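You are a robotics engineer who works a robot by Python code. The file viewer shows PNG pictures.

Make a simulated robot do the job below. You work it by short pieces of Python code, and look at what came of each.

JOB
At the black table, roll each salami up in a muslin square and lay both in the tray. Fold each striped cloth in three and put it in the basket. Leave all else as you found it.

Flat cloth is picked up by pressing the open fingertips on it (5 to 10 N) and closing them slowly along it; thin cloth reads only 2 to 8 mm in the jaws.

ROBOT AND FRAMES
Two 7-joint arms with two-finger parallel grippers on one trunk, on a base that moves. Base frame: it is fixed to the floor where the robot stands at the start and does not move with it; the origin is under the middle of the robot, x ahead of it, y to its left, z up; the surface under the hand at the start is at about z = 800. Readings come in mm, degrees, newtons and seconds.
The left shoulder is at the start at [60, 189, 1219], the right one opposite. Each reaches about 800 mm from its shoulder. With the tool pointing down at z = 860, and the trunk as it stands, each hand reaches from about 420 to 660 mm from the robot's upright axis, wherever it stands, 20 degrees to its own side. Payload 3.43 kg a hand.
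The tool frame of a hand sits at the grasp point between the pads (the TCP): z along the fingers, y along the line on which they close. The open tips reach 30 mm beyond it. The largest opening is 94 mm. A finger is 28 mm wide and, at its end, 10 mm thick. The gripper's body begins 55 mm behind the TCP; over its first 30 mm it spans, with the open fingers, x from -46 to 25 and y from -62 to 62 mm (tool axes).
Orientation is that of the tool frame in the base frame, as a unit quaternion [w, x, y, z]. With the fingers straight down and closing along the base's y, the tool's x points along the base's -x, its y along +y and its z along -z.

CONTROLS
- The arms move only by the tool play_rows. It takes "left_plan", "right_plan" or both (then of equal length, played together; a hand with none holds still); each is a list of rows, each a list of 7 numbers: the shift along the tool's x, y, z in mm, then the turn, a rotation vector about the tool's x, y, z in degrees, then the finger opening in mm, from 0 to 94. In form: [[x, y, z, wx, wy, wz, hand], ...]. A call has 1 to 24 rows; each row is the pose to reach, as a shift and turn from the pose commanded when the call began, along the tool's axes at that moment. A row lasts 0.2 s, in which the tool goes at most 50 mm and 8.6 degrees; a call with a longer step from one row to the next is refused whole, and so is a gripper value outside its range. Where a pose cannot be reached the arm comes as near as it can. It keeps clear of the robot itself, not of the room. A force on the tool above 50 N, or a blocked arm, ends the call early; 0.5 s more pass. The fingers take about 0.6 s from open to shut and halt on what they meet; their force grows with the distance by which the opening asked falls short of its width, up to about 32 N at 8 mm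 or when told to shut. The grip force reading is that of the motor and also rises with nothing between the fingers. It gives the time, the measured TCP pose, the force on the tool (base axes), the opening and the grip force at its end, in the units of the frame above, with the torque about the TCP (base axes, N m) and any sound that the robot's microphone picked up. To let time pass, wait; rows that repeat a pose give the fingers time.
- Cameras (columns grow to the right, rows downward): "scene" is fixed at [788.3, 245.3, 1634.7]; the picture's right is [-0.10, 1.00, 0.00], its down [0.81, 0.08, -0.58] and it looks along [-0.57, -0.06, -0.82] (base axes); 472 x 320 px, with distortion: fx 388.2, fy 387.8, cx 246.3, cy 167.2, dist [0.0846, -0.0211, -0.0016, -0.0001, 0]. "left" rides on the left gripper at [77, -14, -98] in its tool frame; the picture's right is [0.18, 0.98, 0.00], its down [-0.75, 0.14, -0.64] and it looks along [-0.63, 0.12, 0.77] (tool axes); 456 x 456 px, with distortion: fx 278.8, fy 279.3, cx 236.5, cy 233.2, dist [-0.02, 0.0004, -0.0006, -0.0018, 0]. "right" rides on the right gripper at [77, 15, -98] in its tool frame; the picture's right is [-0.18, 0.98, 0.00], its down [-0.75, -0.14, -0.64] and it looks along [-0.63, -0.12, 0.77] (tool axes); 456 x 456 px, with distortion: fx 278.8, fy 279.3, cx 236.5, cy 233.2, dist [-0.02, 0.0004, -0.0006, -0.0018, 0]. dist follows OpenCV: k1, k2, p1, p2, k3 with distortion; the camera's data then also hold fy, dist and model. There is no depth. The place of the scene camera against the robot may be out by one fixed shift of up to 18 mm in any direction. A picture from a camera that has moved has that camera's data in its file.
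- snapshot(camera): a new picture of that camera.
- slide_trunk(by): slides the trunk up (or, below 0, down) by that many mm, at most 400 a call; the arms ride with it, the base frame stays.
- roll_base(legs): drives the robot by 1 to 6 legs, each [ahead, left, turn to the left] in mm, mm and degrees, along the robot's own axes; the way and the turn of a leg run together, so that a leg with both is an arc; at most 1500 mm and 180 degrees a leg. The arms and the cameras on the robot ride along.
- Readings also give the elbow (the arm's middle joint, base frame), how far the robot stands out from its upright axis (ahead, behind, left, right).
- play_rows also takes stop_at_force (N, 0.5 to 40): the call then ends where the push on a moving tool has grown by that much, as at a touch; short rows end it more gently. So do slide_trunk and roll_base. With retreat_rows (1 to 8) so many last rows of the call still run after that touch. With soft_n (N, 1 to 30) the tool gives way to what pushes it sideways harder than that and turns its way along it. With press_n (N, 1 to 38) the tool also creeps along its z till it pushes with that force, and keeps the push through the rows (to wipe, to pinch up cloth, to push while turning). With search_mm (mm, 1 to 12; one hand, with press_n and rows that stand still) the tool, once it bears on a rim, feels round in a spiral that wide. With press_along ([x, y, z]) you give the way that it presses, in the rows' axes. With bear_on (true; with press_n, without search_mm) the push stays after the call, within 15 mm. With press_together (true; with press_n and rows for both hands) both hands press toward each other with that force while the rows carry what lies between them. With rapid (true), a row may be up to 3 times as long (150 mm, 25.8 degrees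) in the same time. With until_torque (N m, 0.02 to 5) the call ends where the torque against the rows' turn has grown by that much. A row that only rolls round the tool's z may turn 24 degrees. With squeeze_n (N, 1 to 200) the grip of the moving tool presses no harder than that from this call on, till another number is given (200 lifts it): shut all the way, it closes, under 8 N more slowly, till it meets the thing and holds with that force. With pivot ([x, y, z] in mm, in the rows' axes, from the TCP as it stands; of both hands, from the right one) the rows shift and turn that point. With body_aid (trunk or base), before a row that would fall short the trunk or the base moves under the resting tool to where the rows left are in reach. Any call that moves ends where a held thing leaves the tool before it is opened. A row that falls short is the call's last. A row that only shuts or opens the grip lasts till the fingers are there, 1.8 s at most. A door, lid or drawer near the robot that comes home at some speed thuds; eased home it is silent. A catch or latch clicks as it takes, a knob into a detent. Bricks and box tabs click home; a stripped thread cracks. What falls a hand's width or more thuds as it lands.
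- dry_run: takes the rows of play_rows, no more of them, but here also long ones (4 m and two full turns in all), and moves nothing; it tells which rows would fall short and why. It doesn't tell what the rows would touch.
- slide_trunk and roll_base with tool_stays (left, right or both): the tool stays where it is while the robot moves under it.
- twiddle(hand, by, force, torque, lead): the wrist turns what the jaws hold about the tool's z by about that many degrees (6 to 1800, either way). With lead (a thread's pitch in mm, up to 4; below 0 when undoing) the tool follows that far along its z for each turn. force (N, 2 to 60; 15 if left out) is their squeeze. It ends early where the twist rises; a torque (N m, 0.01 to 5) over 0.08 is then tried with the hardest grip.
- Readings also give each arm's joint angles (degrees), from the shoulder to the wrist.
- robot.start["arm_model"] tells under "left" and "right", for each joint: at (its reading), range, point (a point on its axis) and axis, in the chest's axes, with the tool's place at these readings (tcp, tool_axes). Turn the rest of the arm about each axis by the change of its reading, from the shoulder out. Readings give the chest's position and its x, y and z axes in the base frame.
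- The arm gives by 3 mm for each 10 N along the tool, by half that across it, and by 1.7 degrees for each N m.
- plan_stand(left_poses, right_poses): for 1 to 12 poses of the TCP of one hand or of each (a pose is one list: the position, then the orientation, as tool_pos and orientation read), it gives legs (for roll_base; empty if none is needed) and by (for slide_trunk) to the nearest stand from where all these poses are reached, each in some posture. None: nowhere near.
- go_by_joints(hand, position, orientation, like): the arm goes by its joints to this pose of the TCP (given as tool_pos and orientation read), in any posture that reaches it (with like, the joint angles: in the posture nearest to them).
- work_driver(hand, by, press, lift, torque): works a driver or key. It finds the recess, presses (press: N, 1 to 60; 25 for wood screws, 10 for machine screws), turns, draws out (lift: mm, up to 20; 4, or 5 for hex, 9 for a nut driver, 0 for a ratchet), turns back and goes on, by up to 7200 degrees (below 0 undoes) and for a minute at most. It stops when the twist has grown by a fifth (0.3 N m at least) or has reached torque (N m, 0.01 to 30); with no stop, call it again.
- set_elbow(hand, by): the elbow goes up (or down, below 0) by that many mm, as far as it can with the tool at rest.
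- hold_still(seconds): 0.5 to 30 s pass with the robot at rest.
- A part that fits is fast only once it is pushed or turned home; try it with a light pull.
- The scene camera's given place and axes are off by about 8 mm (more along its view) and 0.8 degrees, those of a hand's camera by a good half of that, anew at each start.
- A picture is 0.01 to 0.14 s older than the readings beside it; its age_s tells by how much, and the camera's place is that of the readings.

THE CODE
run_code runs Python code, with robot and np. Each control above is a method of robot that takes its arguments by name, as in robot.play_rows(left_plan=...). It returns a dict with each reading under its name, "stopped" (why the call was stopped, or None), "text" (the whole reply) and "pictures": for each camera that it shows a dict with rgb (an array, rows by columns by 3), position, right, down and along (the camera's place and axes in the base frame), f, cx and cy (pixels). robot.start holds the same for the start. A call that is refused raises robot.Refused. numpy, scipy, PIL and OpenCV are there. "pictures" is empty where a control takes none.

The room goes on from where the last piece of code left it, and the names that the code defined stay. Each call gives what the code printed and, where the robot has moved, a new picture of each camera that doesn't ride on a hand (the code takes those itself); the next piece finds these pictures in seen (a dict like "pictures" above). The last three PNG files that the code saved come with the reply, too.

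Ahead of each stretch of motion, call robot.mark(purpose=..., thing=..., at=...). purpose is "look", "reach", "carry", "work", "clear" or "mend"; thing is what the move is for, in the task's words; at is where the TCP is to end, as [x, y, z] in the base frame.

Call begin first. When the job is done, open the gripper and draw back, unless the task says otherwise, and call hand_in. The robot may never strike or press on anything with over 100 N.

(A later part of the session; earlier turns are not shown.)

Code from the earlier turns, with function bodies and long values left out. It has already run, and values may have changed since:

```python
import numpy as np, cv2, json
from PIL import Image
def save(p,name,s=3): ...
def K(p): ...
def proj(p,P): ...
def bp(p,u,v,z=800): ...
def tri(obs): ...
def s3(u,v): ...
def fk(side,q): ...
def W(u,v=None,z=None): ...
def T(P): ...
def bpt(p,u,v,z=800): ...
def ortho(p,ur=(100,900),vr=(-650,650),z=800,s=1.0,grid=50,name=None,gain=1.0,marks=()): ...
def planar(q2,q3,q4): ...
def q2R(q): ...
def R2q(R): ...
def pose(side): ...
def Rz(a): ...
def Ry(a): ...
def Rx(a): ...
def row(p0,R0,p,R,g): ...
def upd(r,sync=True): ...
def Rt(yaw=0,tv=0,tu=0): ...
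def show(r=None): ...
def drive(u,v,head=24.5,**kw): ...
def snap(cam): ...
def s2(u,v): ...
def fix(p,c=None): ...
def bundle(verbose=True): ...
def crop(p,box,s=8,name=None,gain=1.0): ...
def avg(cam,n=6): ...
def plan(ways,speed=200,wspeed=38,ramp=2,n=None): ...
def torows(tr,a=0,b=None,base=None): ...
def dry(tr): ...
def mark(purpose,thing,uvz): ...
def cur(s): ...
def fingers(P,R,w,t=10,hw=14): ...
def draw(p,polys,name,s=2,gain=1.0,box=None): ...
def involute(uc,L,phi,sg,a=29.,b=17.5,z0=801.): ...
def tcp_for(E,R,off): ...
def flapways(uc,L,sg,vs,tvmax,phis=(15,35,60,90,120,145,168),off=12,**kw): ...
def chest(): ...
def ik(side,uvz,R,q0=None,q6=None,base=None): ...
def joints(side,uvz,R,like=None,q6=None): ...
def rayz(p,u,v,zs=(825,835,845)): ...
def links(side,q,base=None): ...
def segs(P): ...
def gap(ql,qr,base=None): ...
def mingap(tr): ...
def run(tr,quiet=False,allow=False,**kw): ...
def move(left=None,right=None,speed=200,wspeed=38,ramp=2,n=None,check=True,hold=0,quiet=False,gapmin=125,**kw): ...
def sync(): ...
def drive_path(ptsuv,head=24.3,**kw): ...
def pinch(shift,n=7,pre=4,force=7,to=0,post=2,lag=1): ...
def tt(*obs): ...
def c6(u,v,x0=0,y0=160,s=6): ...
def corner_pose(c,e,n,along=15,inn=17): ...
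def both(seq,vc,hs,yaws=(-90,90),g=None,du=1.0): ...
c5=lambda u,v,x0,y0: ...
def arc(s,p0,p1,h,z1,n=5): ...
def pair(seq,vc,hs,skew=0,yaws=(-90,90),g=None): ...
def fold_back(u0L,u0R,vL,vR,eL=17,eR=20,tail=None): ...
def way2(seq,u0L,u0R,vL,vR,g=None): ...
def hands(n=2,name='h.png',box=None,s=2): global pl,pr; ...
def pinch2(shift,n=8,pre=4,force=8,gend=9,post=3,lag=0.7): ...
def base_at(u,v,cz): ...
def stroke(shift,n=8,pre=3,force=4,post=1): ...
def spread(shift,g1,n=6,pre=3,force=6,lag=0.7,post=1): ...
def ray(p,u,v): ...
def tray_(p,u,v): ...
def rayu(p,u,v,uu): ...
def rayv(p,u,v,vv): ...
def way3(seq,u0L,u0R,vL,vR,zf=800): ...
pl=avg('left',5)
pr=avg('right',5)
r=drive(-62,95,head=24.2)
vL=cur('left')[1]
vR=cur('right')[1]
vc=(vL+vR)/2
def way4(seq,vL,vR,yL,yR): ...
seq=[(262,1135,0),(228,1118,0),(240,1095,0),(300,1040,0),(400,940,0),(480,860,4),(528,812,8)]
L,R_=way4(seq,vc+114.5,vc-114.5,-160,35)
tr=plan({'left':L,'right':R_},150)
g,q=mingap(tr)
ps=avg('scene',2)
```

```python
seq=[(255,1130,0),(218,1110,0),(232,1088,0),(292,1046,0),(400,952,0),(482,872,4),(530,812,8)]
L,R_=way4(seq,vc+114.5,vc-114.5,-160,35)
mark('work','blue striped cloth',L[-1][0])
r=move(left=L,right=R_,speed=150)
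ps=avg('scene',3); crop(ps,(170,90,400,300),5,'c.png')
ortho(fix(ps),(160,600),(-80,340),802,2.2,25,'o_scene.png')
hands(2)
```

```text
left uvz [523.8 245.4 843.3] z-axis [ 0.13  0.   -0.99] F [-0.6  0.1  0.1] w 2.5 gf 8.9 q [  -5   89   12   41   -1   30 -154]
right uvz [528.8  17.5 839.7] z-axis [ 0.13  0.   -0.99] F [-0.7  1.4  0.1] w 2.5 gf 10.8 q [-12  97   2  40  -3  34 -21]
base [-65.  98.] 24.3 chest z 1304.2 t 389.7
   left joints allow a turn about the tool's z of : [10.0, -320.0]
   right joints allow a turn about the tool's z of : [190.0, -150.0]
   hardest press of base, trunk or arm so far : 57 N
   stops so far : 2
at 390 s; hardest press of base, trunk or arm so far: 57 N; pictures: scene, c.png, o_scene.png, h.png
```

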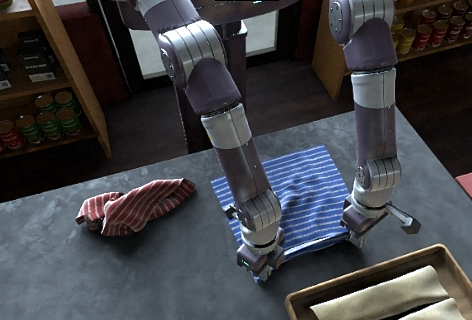

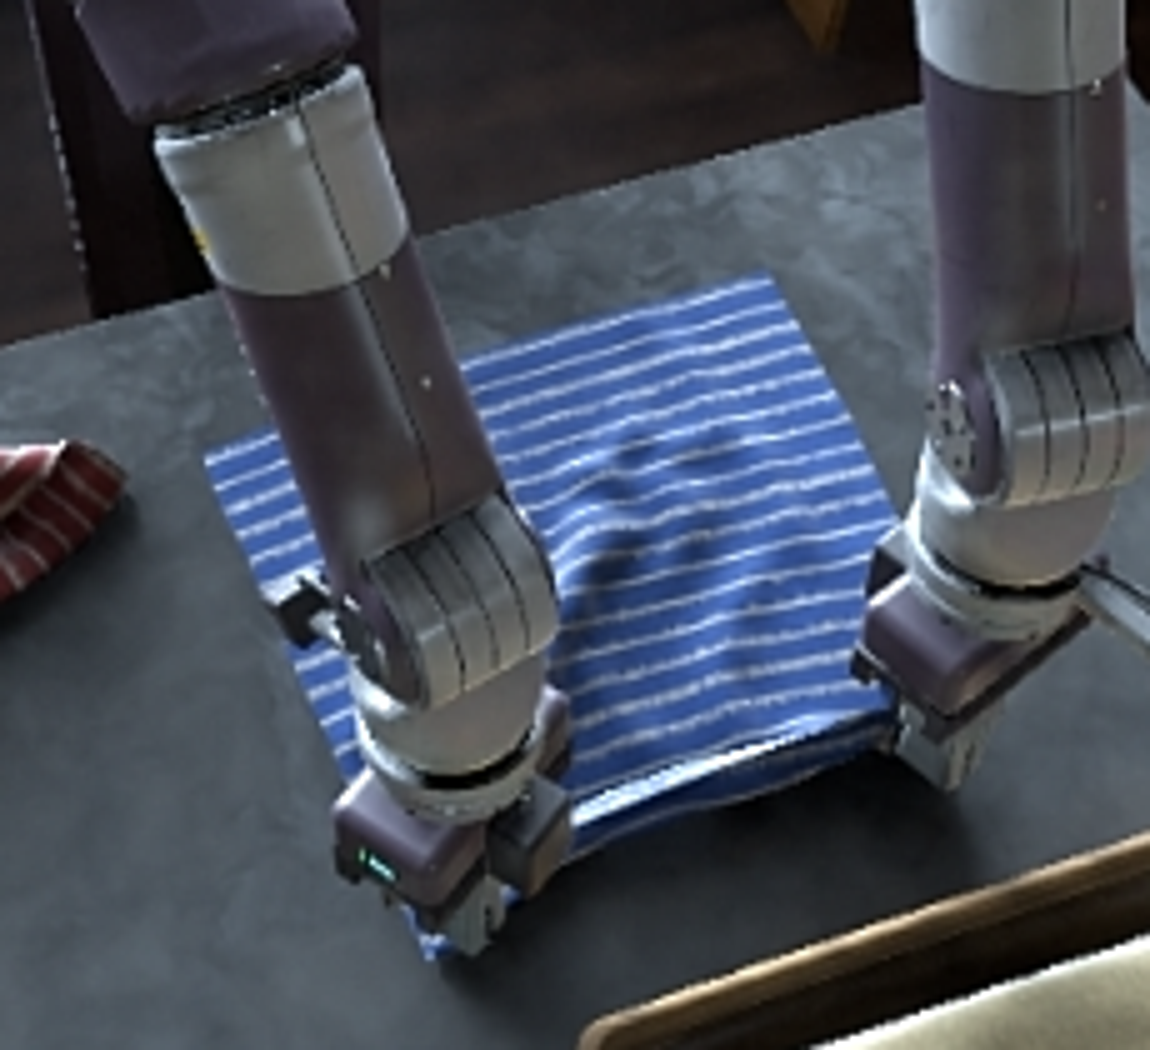

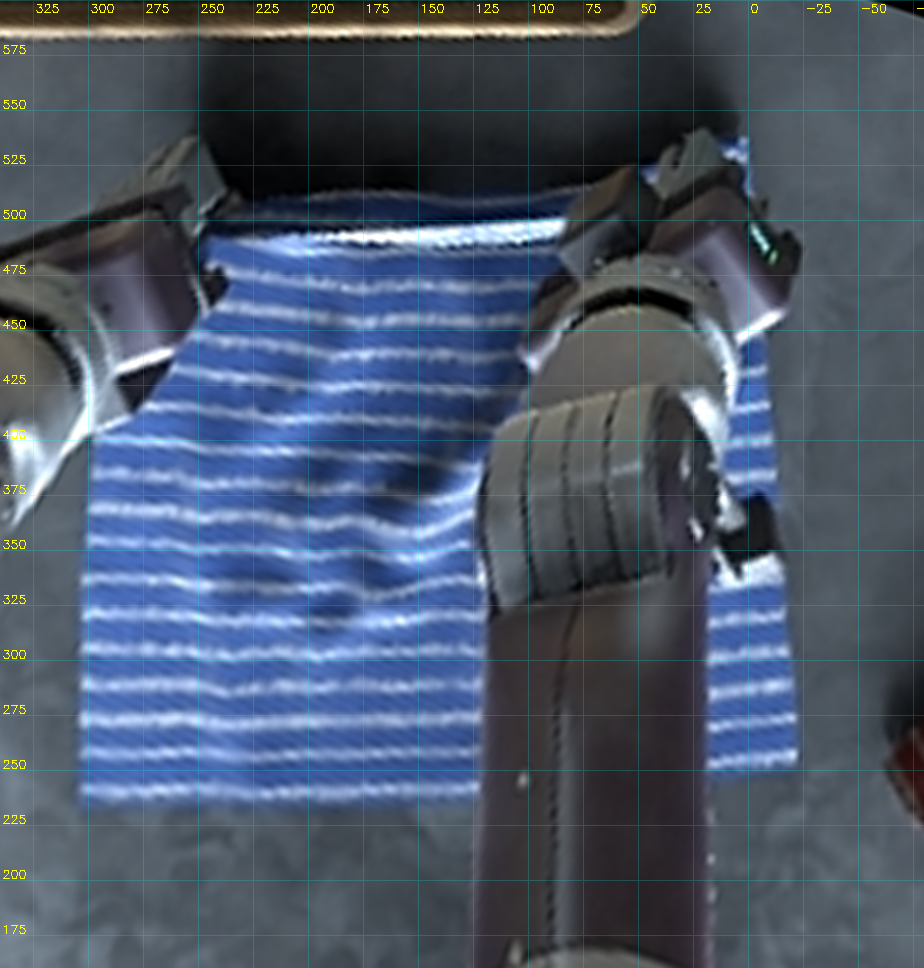

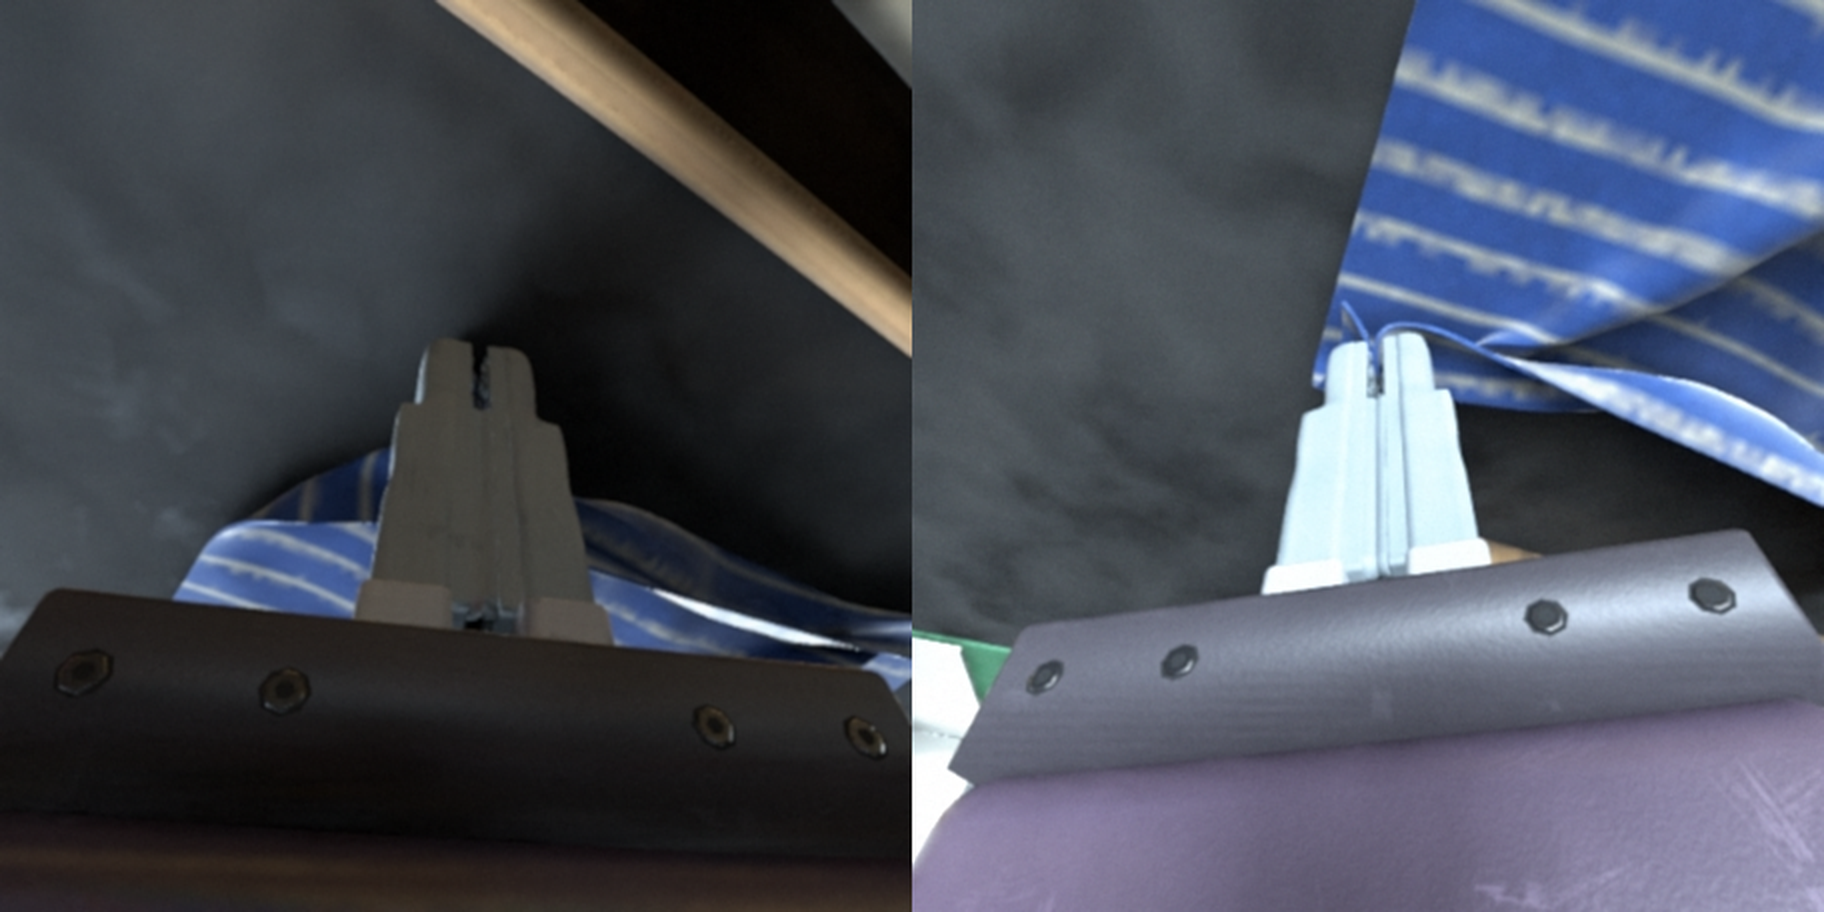

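```python
mark('clear','blue striped cloth',(535,250,885))
r=move(left=[((526,246,846),None,26),((532,250,890),None,34)],right=[((531,17,842),None,26),((537,14,886),None,34)],speed=70,ramp=1,quiet=True)
mark('reach','blue striped cloth',(336,277,900))
r=move(left=[((440,268,925),Rt(-125),42),((336,277,900),Rt(-87.5),42)],right=[((450,10,921),Rt(64),42),((353,9,896),Rt(92.5),42)],speed=170)
ps=avg('scene',3); crop(ps,(170,90,400,300),5,'c.png')
hands(2)
a=ortho(fix(pl),(210,450),(180,330),803.5,4,10); b=ortho(fix(pr),(210,450),(-50,100),799.5,4,10)
Image.fromarray(np.hstack([a,b])).save('o_h.png')
```

```text
left uvz [336.9 276.5 900. ] z-axis [ 0.  0. -1.] F [-0.2 -0.2  0.2] w 41.9 gf 0.0 q [ -2  50  40  85  -2   5 -83]
right uvz [353.1   8.7 895.6] z-axis [ 0. -0. -1.] F [-0.9  0.5 -0.3] w 41.9 gf 0.0 q [-15  59  27  87   0   8 -77]
base [-65.  98.] 24.3 chest z 1304.1 t 394.1
   left joints allow a turn about the tool's z of : [250.0, -360.0]
   right joints allow a turn about the tool's z of : [250.0, -90.0]
   hardest press of base, trunk or arm so far : 57 N
   stops so far : 2
at 394 s; hardest press of base, trunk or arm so far: 57 N; pictures: scene, c.png, h.png, o_h.png
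```

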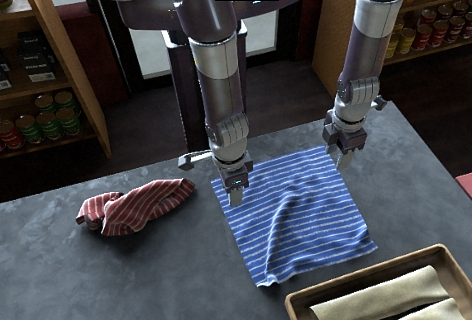

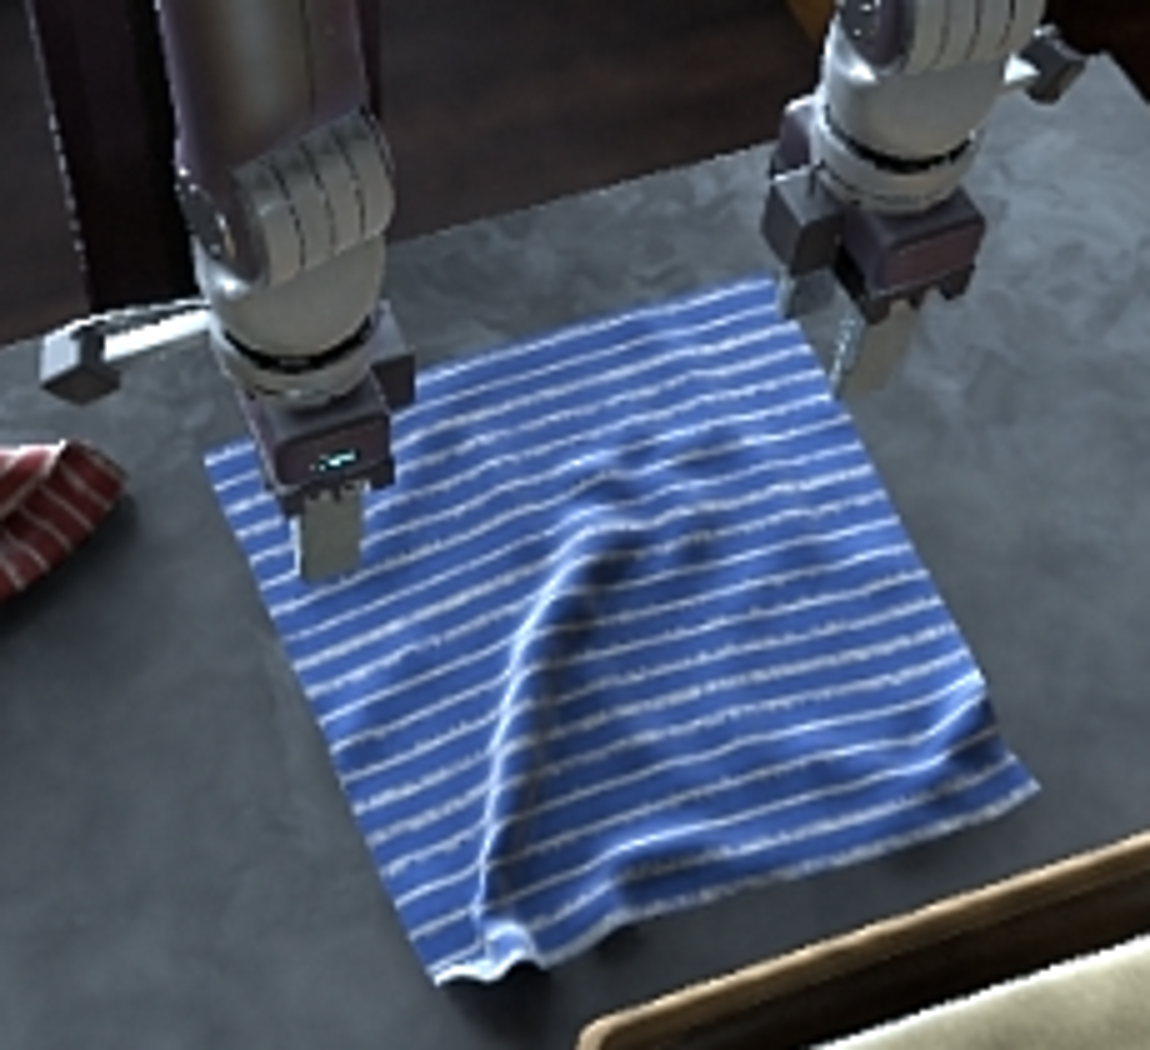

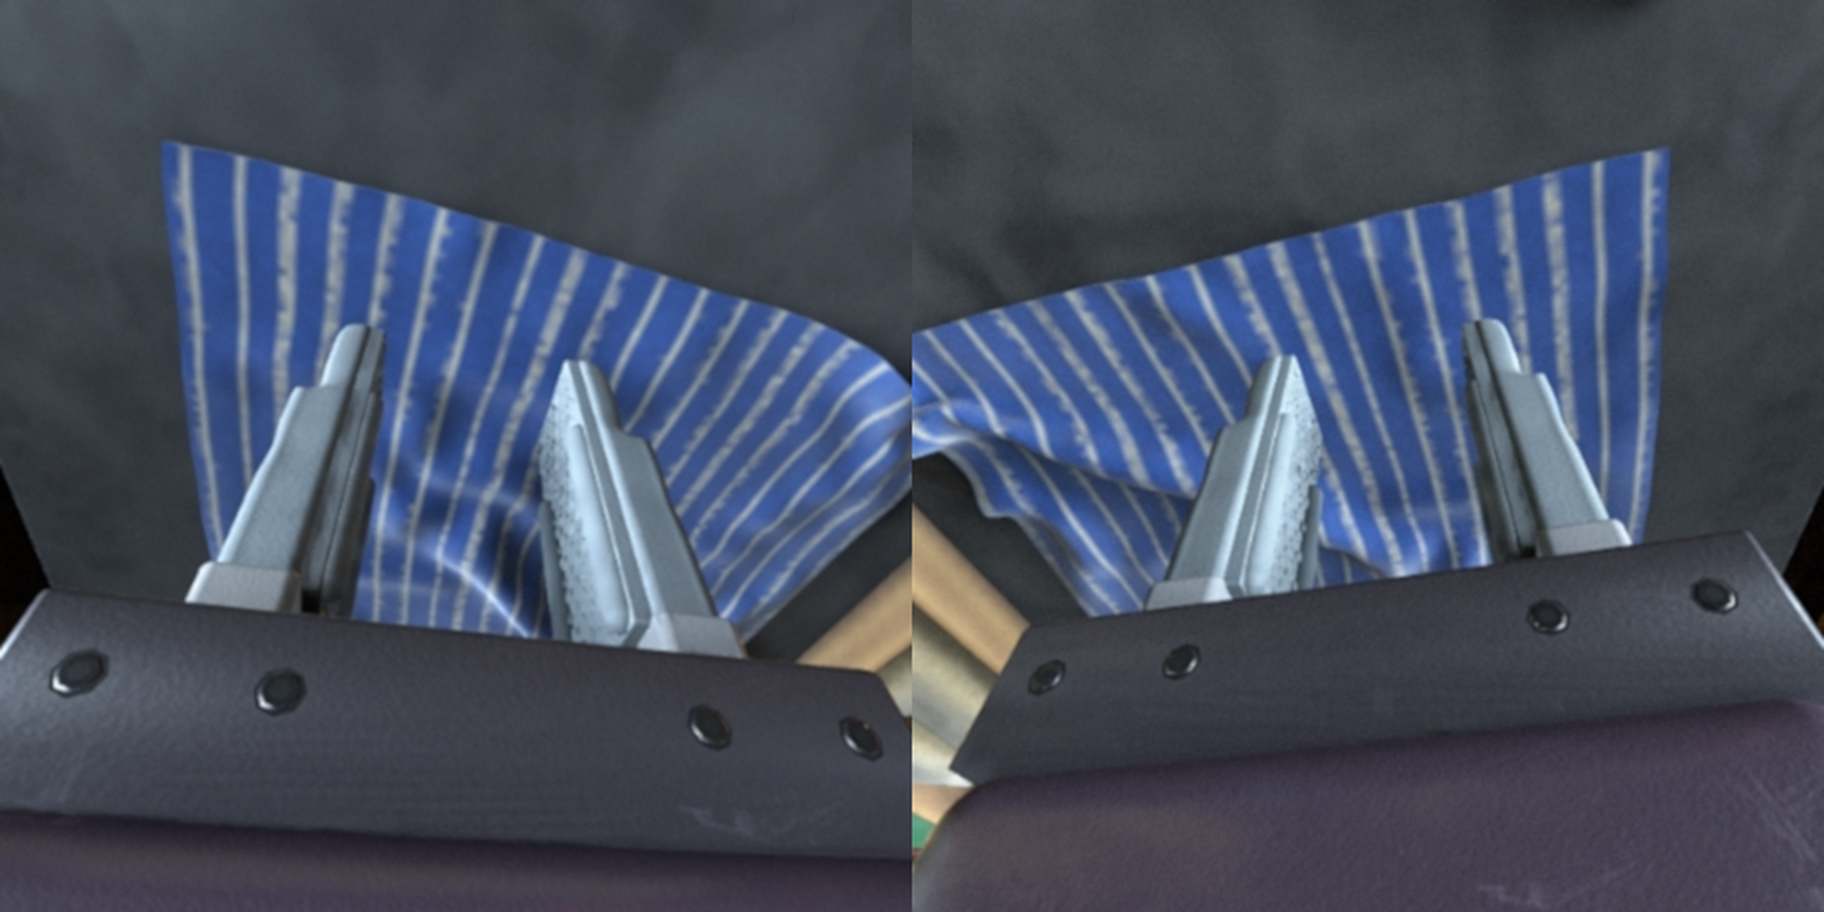

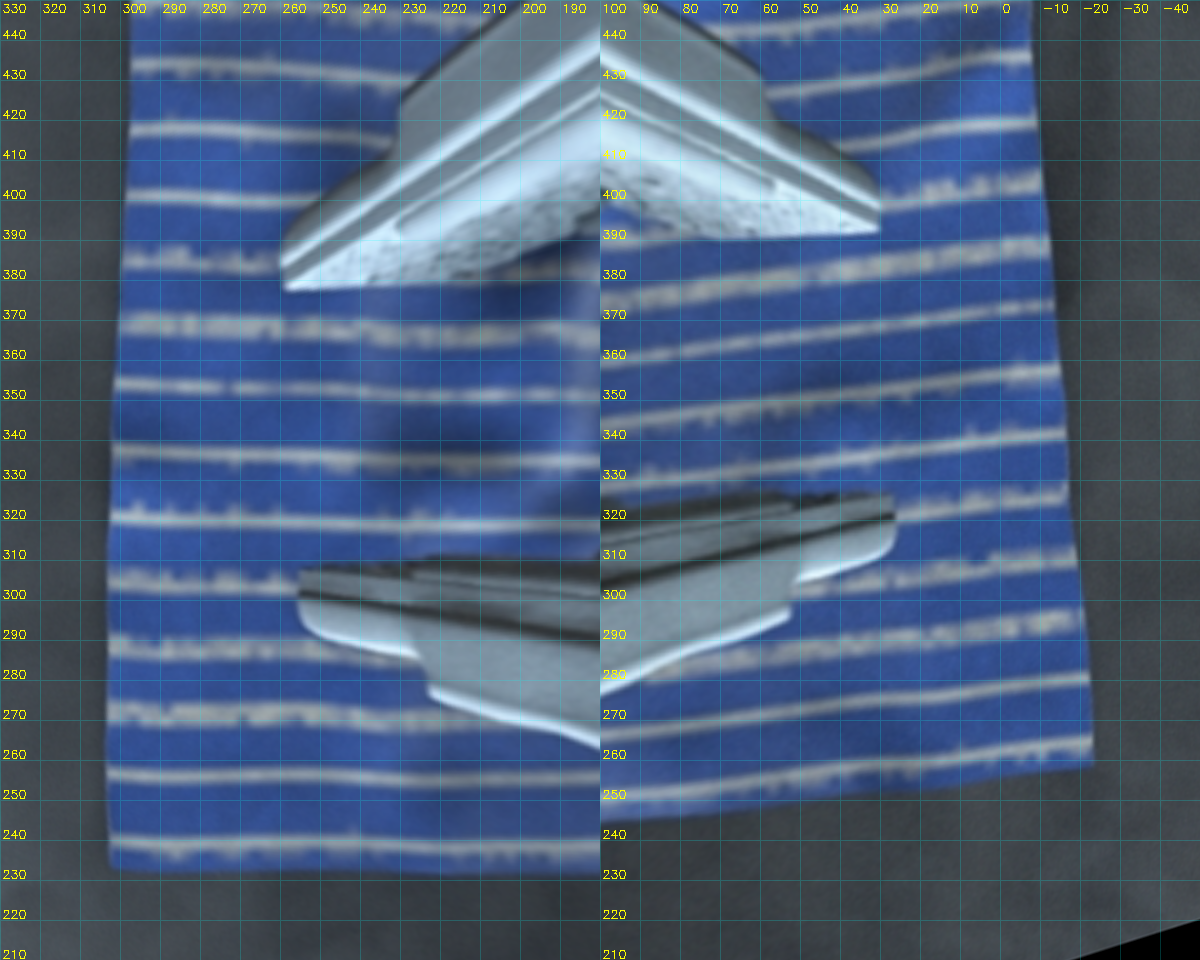

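```python
mark('reach','blue striped cloth',(336,279,837))
r=move(left=[((336,279,860),Rt(-91.5),42),((336,279,837),Rt(-91.5),42)],right=[((353.5,8,856),Rt(97),42),((353.5,8,832.5),Rt(97),42)],speed=110,quiet=True)
r=pinch2({'left':(0,0,0),'right':(0,0,0)},n=8,pre=3,force=8,post=3)
hands(2)
```

```text
gap 271.6
left uvz [336.8 278.2 832.4] z-axis [ 0.  0. -1.] F [-1.   0.4  8.3] w 2.5 gf 16.6 q [ -2  64  38  74  -4   3 -86]
right uvz [354.2   7.6 828.8] z-axis [ 0.01  0.   -1.  ] F [-1.7  1.   9.6] w 2.5 gf 15.9 q [-15  72  26  76   0   6 -82]
base [-65.  98.] 24.3 chest z 1304.2 t 404.9
   left_mean force : [-1.31, 0.12, 7.31]
   right_mean force : [-1.7, -0.2, 7.6]
   left joints allow a turn about the tool's z of : [240.0, -360.0]
   right joints allow a turn about the tool's z of : [250.0, -90.0]
   hardest press of base, trunk or arm so far : 57 N
   stops so far : 2
at 405 s; hardest press of base, trunk or arm so far: 57 N; pictures: scene, h.png
```

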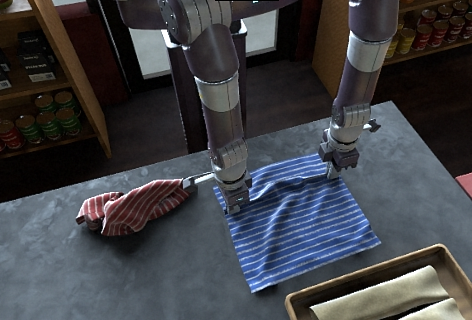

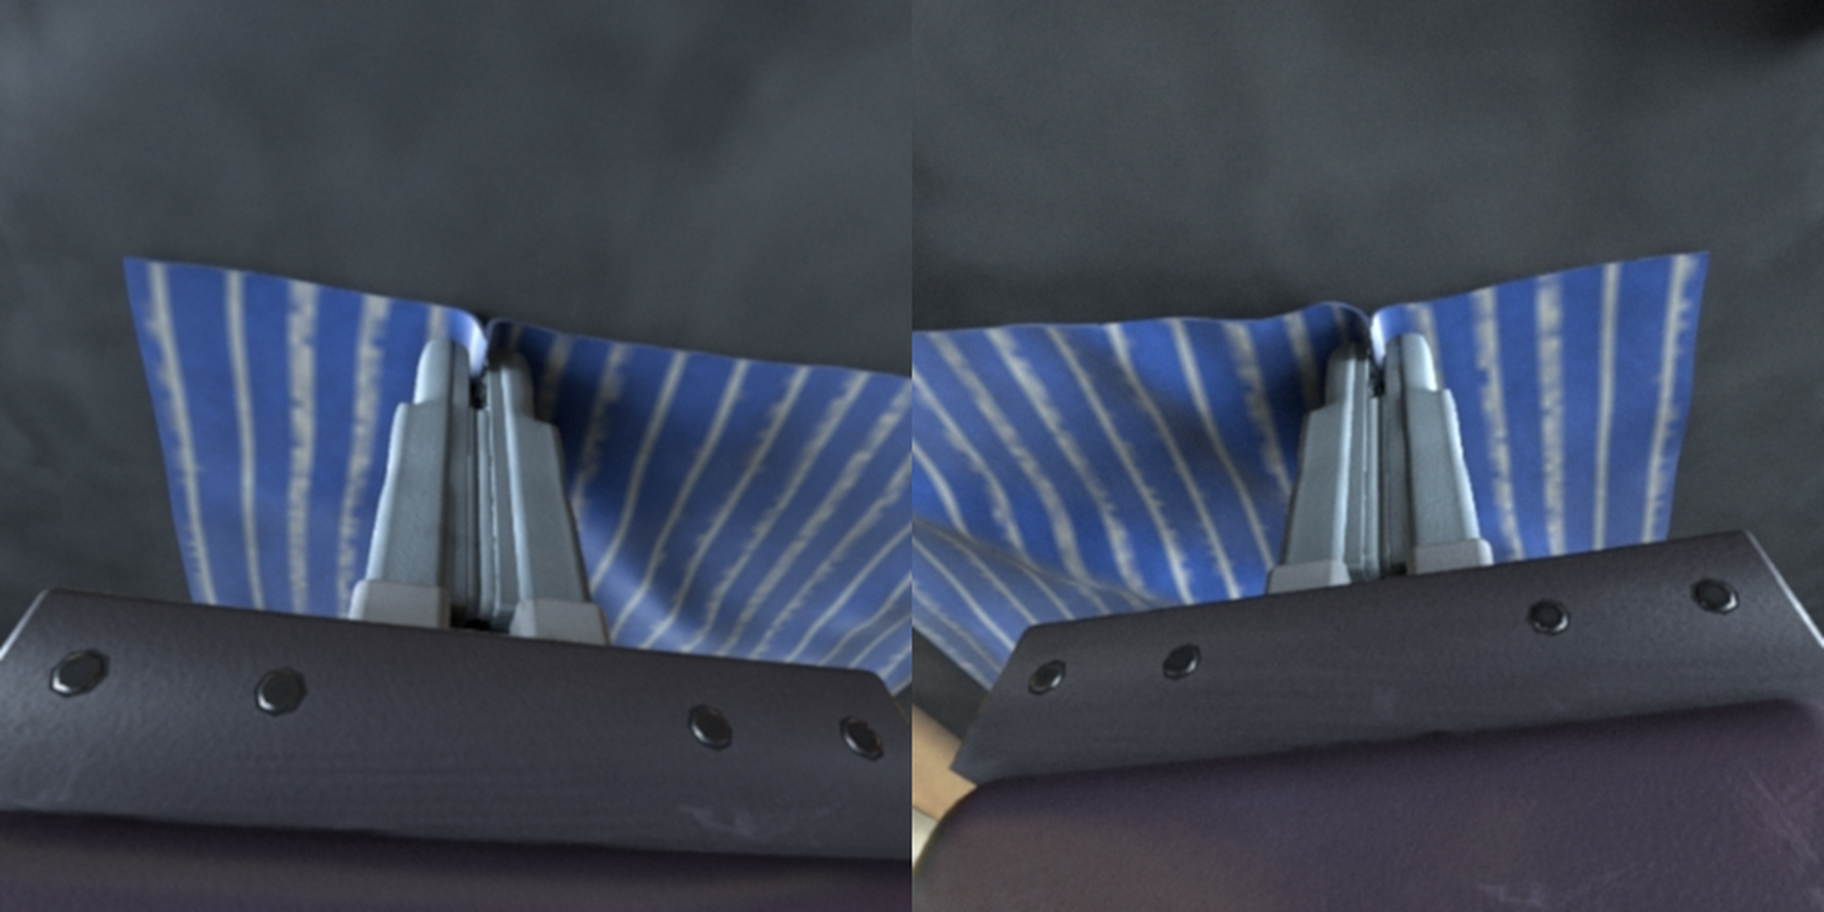

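```python
RL=Rt(-90,-10); RR=Rt(90,-10)
L=[((340,279.5,880),Rt(-91),None),((362,281,985),Rt(-90,-2),None),((400,262,1085),Rt(-90,-6),None),((438,165,1122),RL,None)]
R_=[((355,6.5,876),Rt(95),None),((370,5,981),Rt(91,-2),None),((407,-14.5,1081),Rt(90,-6),None),((448,-112,1118),RR,None)]
mark('carry','blue striped cloth',L[-1][0])
r=move(left=L,right=R_,speed=160,hold=1)
ps=avg('scene',3); crop(ps,(90,60,350,300),4,'c.png')
hands(2)
```

```text
left uvz [ 438.5  165.4 1121.4] z-axis [ 0.17 -0.   -0.99] F [-0.8  0.2  0.2] w 2.5 gf 16.5 q [-17  29  24  87  -6  30 -68]
right uvz [ 449.9 -111.4 1115.8] z-axis [ 0.17  0.01 -0.99] F [-0.8  0.5 -0.5] w 2.5 gf 16.0 q [  3  32  18  94   2  27 -95]
base [-65.  98.] 24.3 chest z 1304.2 t 409.1
   left joints allow a turn about the tool's z of : [100.0, -240.0]
   right joints allow a turn about the tool's z of : [260.0, -80.0]
   hardest press of base, trunk or arm so far : 57 N
   stops so far : 2
at 410 s; hardest press of base, trunk or arm so far: 57 N; pictures: scene, c.png, h.png
```

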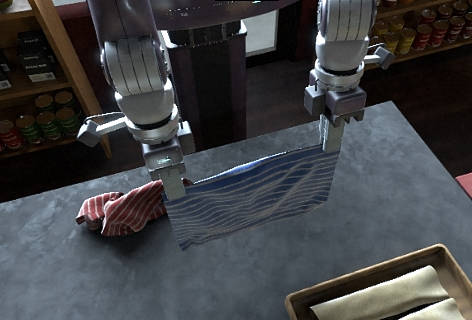

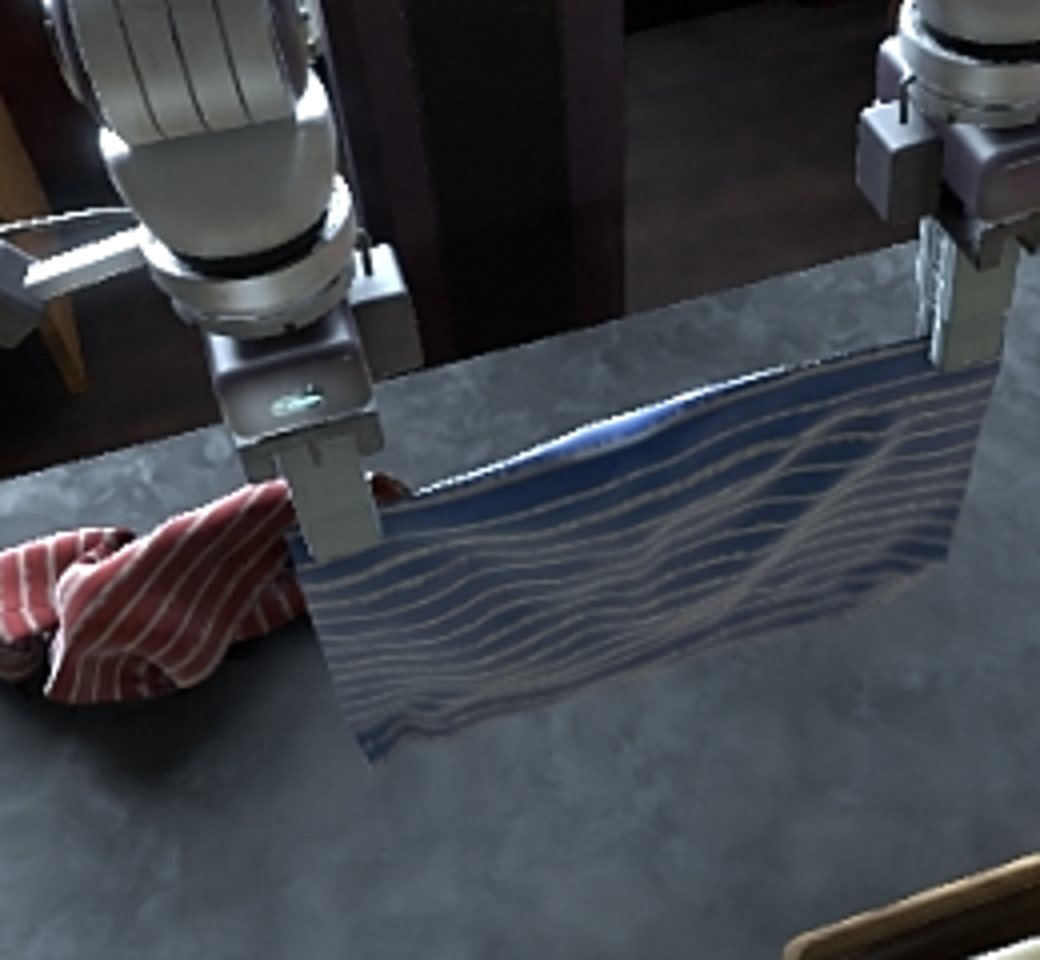

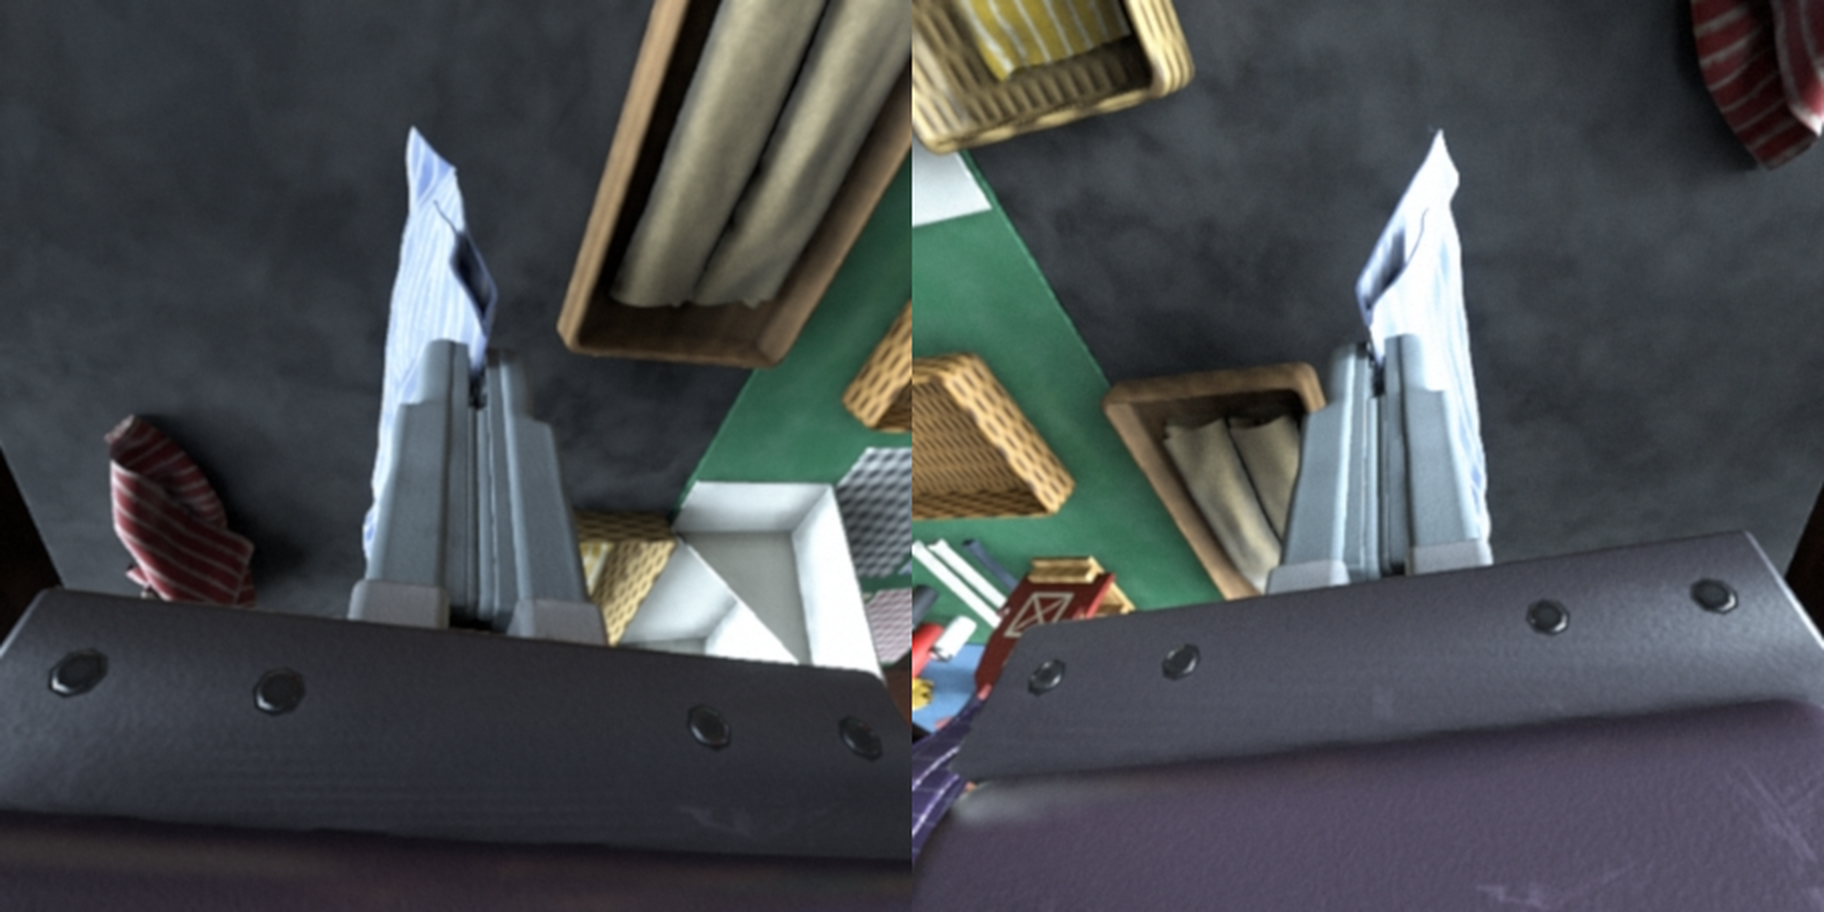

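```python
mark('carry','blue striped cloth',(635,-220,1121))
r=drive(126,-281,head=24.2)
robot.hold_still(seconds=0.5) if False else None
hands(3)
a=ortho(fix(pl),(560,860),(-400,-120),815,2.5,25,gain=1.3); b=ortho(fix(pr),(560,860),(-600,-320),811,2.5,25,gain=1.3)
Image.fromarray(np.hstack([a,b])).save('o_h.png')
```

```text
left uvz [ 629.9 -216.  1121. ] z-axis [ 0.17 -0.   -0.99] F [-0.9  0.1  0.4] w 2.5 gf 16.4 q [-17  29  24  87  -6  30 -68]
right uvz [ 640.9 -493.  1115.2] z-axis [ 0.16  0.   -0.99] F [-0.6  0.4 -0.4] w 2.5 gf 15.9 q [  3  32  18  94   1  27 -94]
base [ 128. -283.] 24.5 chest z 1304.0 t 412.9
   hardest press of base, trunk or arm so far : 57 N
   stops so far : 2
at 414 s; hardest press of base, trunk or arm so far: 57 N; pictures: scene, h.png, o_h.png
```

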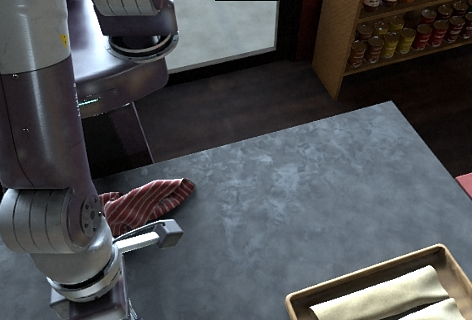

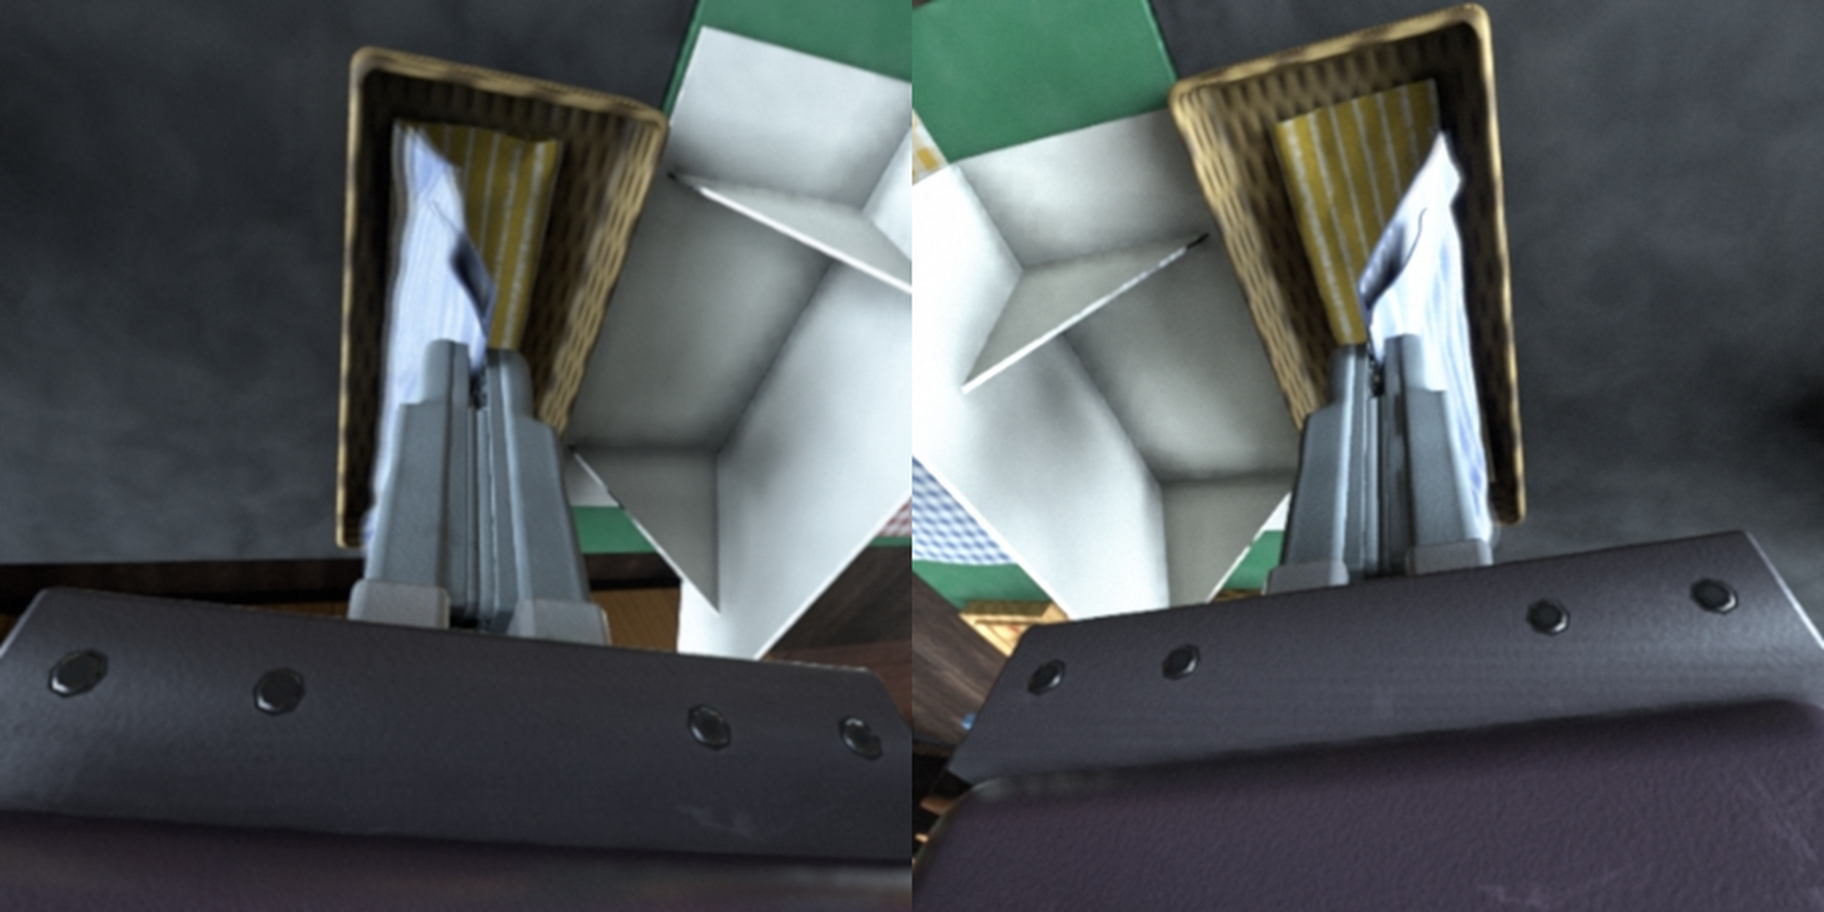

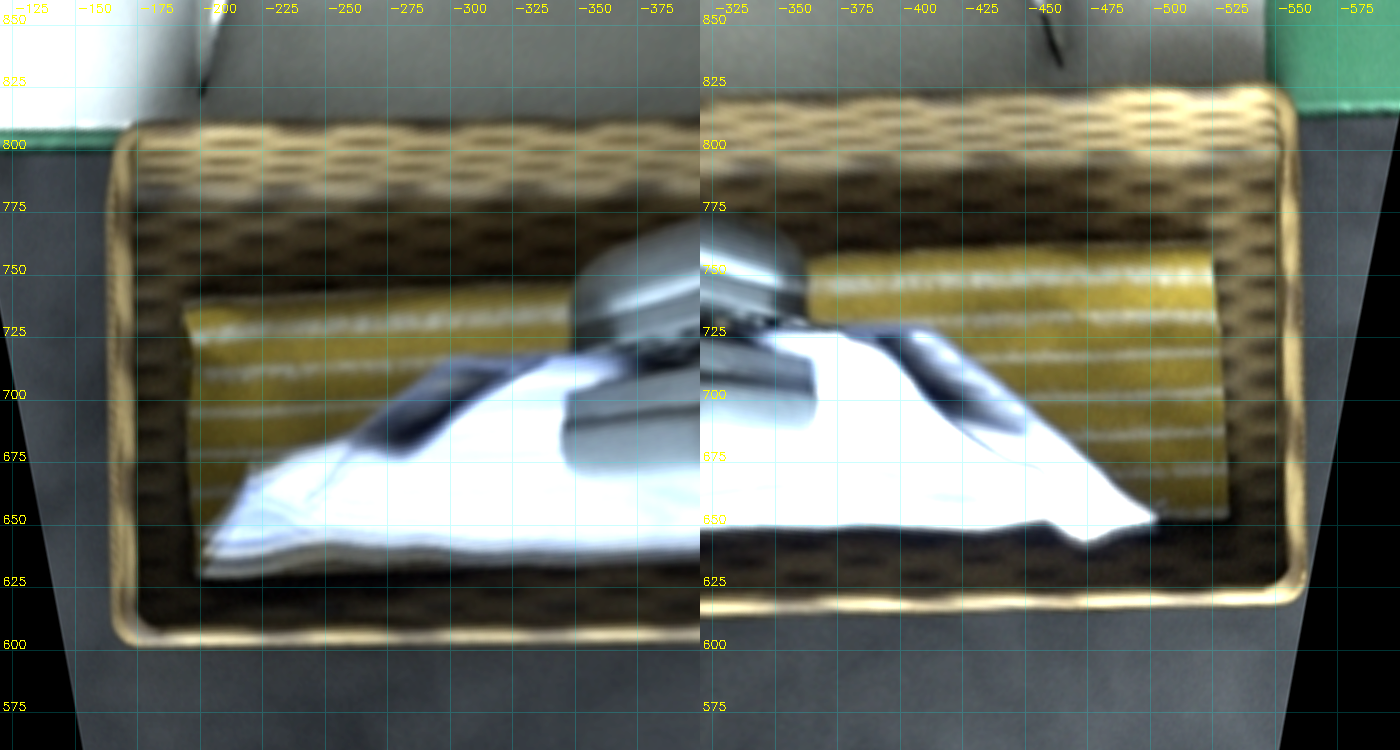

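```python
L,R_=way3([(-4,232,10),(2,212,10),(20,196,11),(54,166,13),(92,125,15),(113,102,15),(119,95,15)],645,659,-222,-499,817)
mark('work','blue striped cloth',L[-1][0])
r=move(left=L,right=R_,speed=100,hold=1)
hands(3)
a=ortho(fix(pl),(590,830),(-340,-140),821,3,25,gain=1.2); b=ortho(fix(pr),(590,830),(-580,-380),817,3,25,gain=1.2)
Image.fromarray(np.hstack([a,b])).save('o_h.png')
```

```text
left uvz [ 755.6 -221.   943.4] z-axis [ 0.26 -0.   -0.96] F [-0.8  0.5  0.1] w 2.5 gf 16.6 q [-14  76  13  46  -7  30 -70]
right uvz [ 769.4 -498.2  939.9] z-axis [ 0.26 -0.   -0.97] F [-1.1  0.6 -0.3] w 2.5 gf 15.6 q [  3  78   9  50   2  28 -94]
base [ 128. -283.] 24.5 chest z 1304.1 t 418.0
   left joints allow a turn about the tool's z of : [100.0, -240.0]
   right joints allow a turn about the tool's z of : [260.0, -80.0]
   hardest press of base, trunk or arm so far : 57 N
   stops so far : 2
at 419 s; hardest press of base, trunk or arm so far: 57 N; pictures: scene, h.png, o_h.png
```

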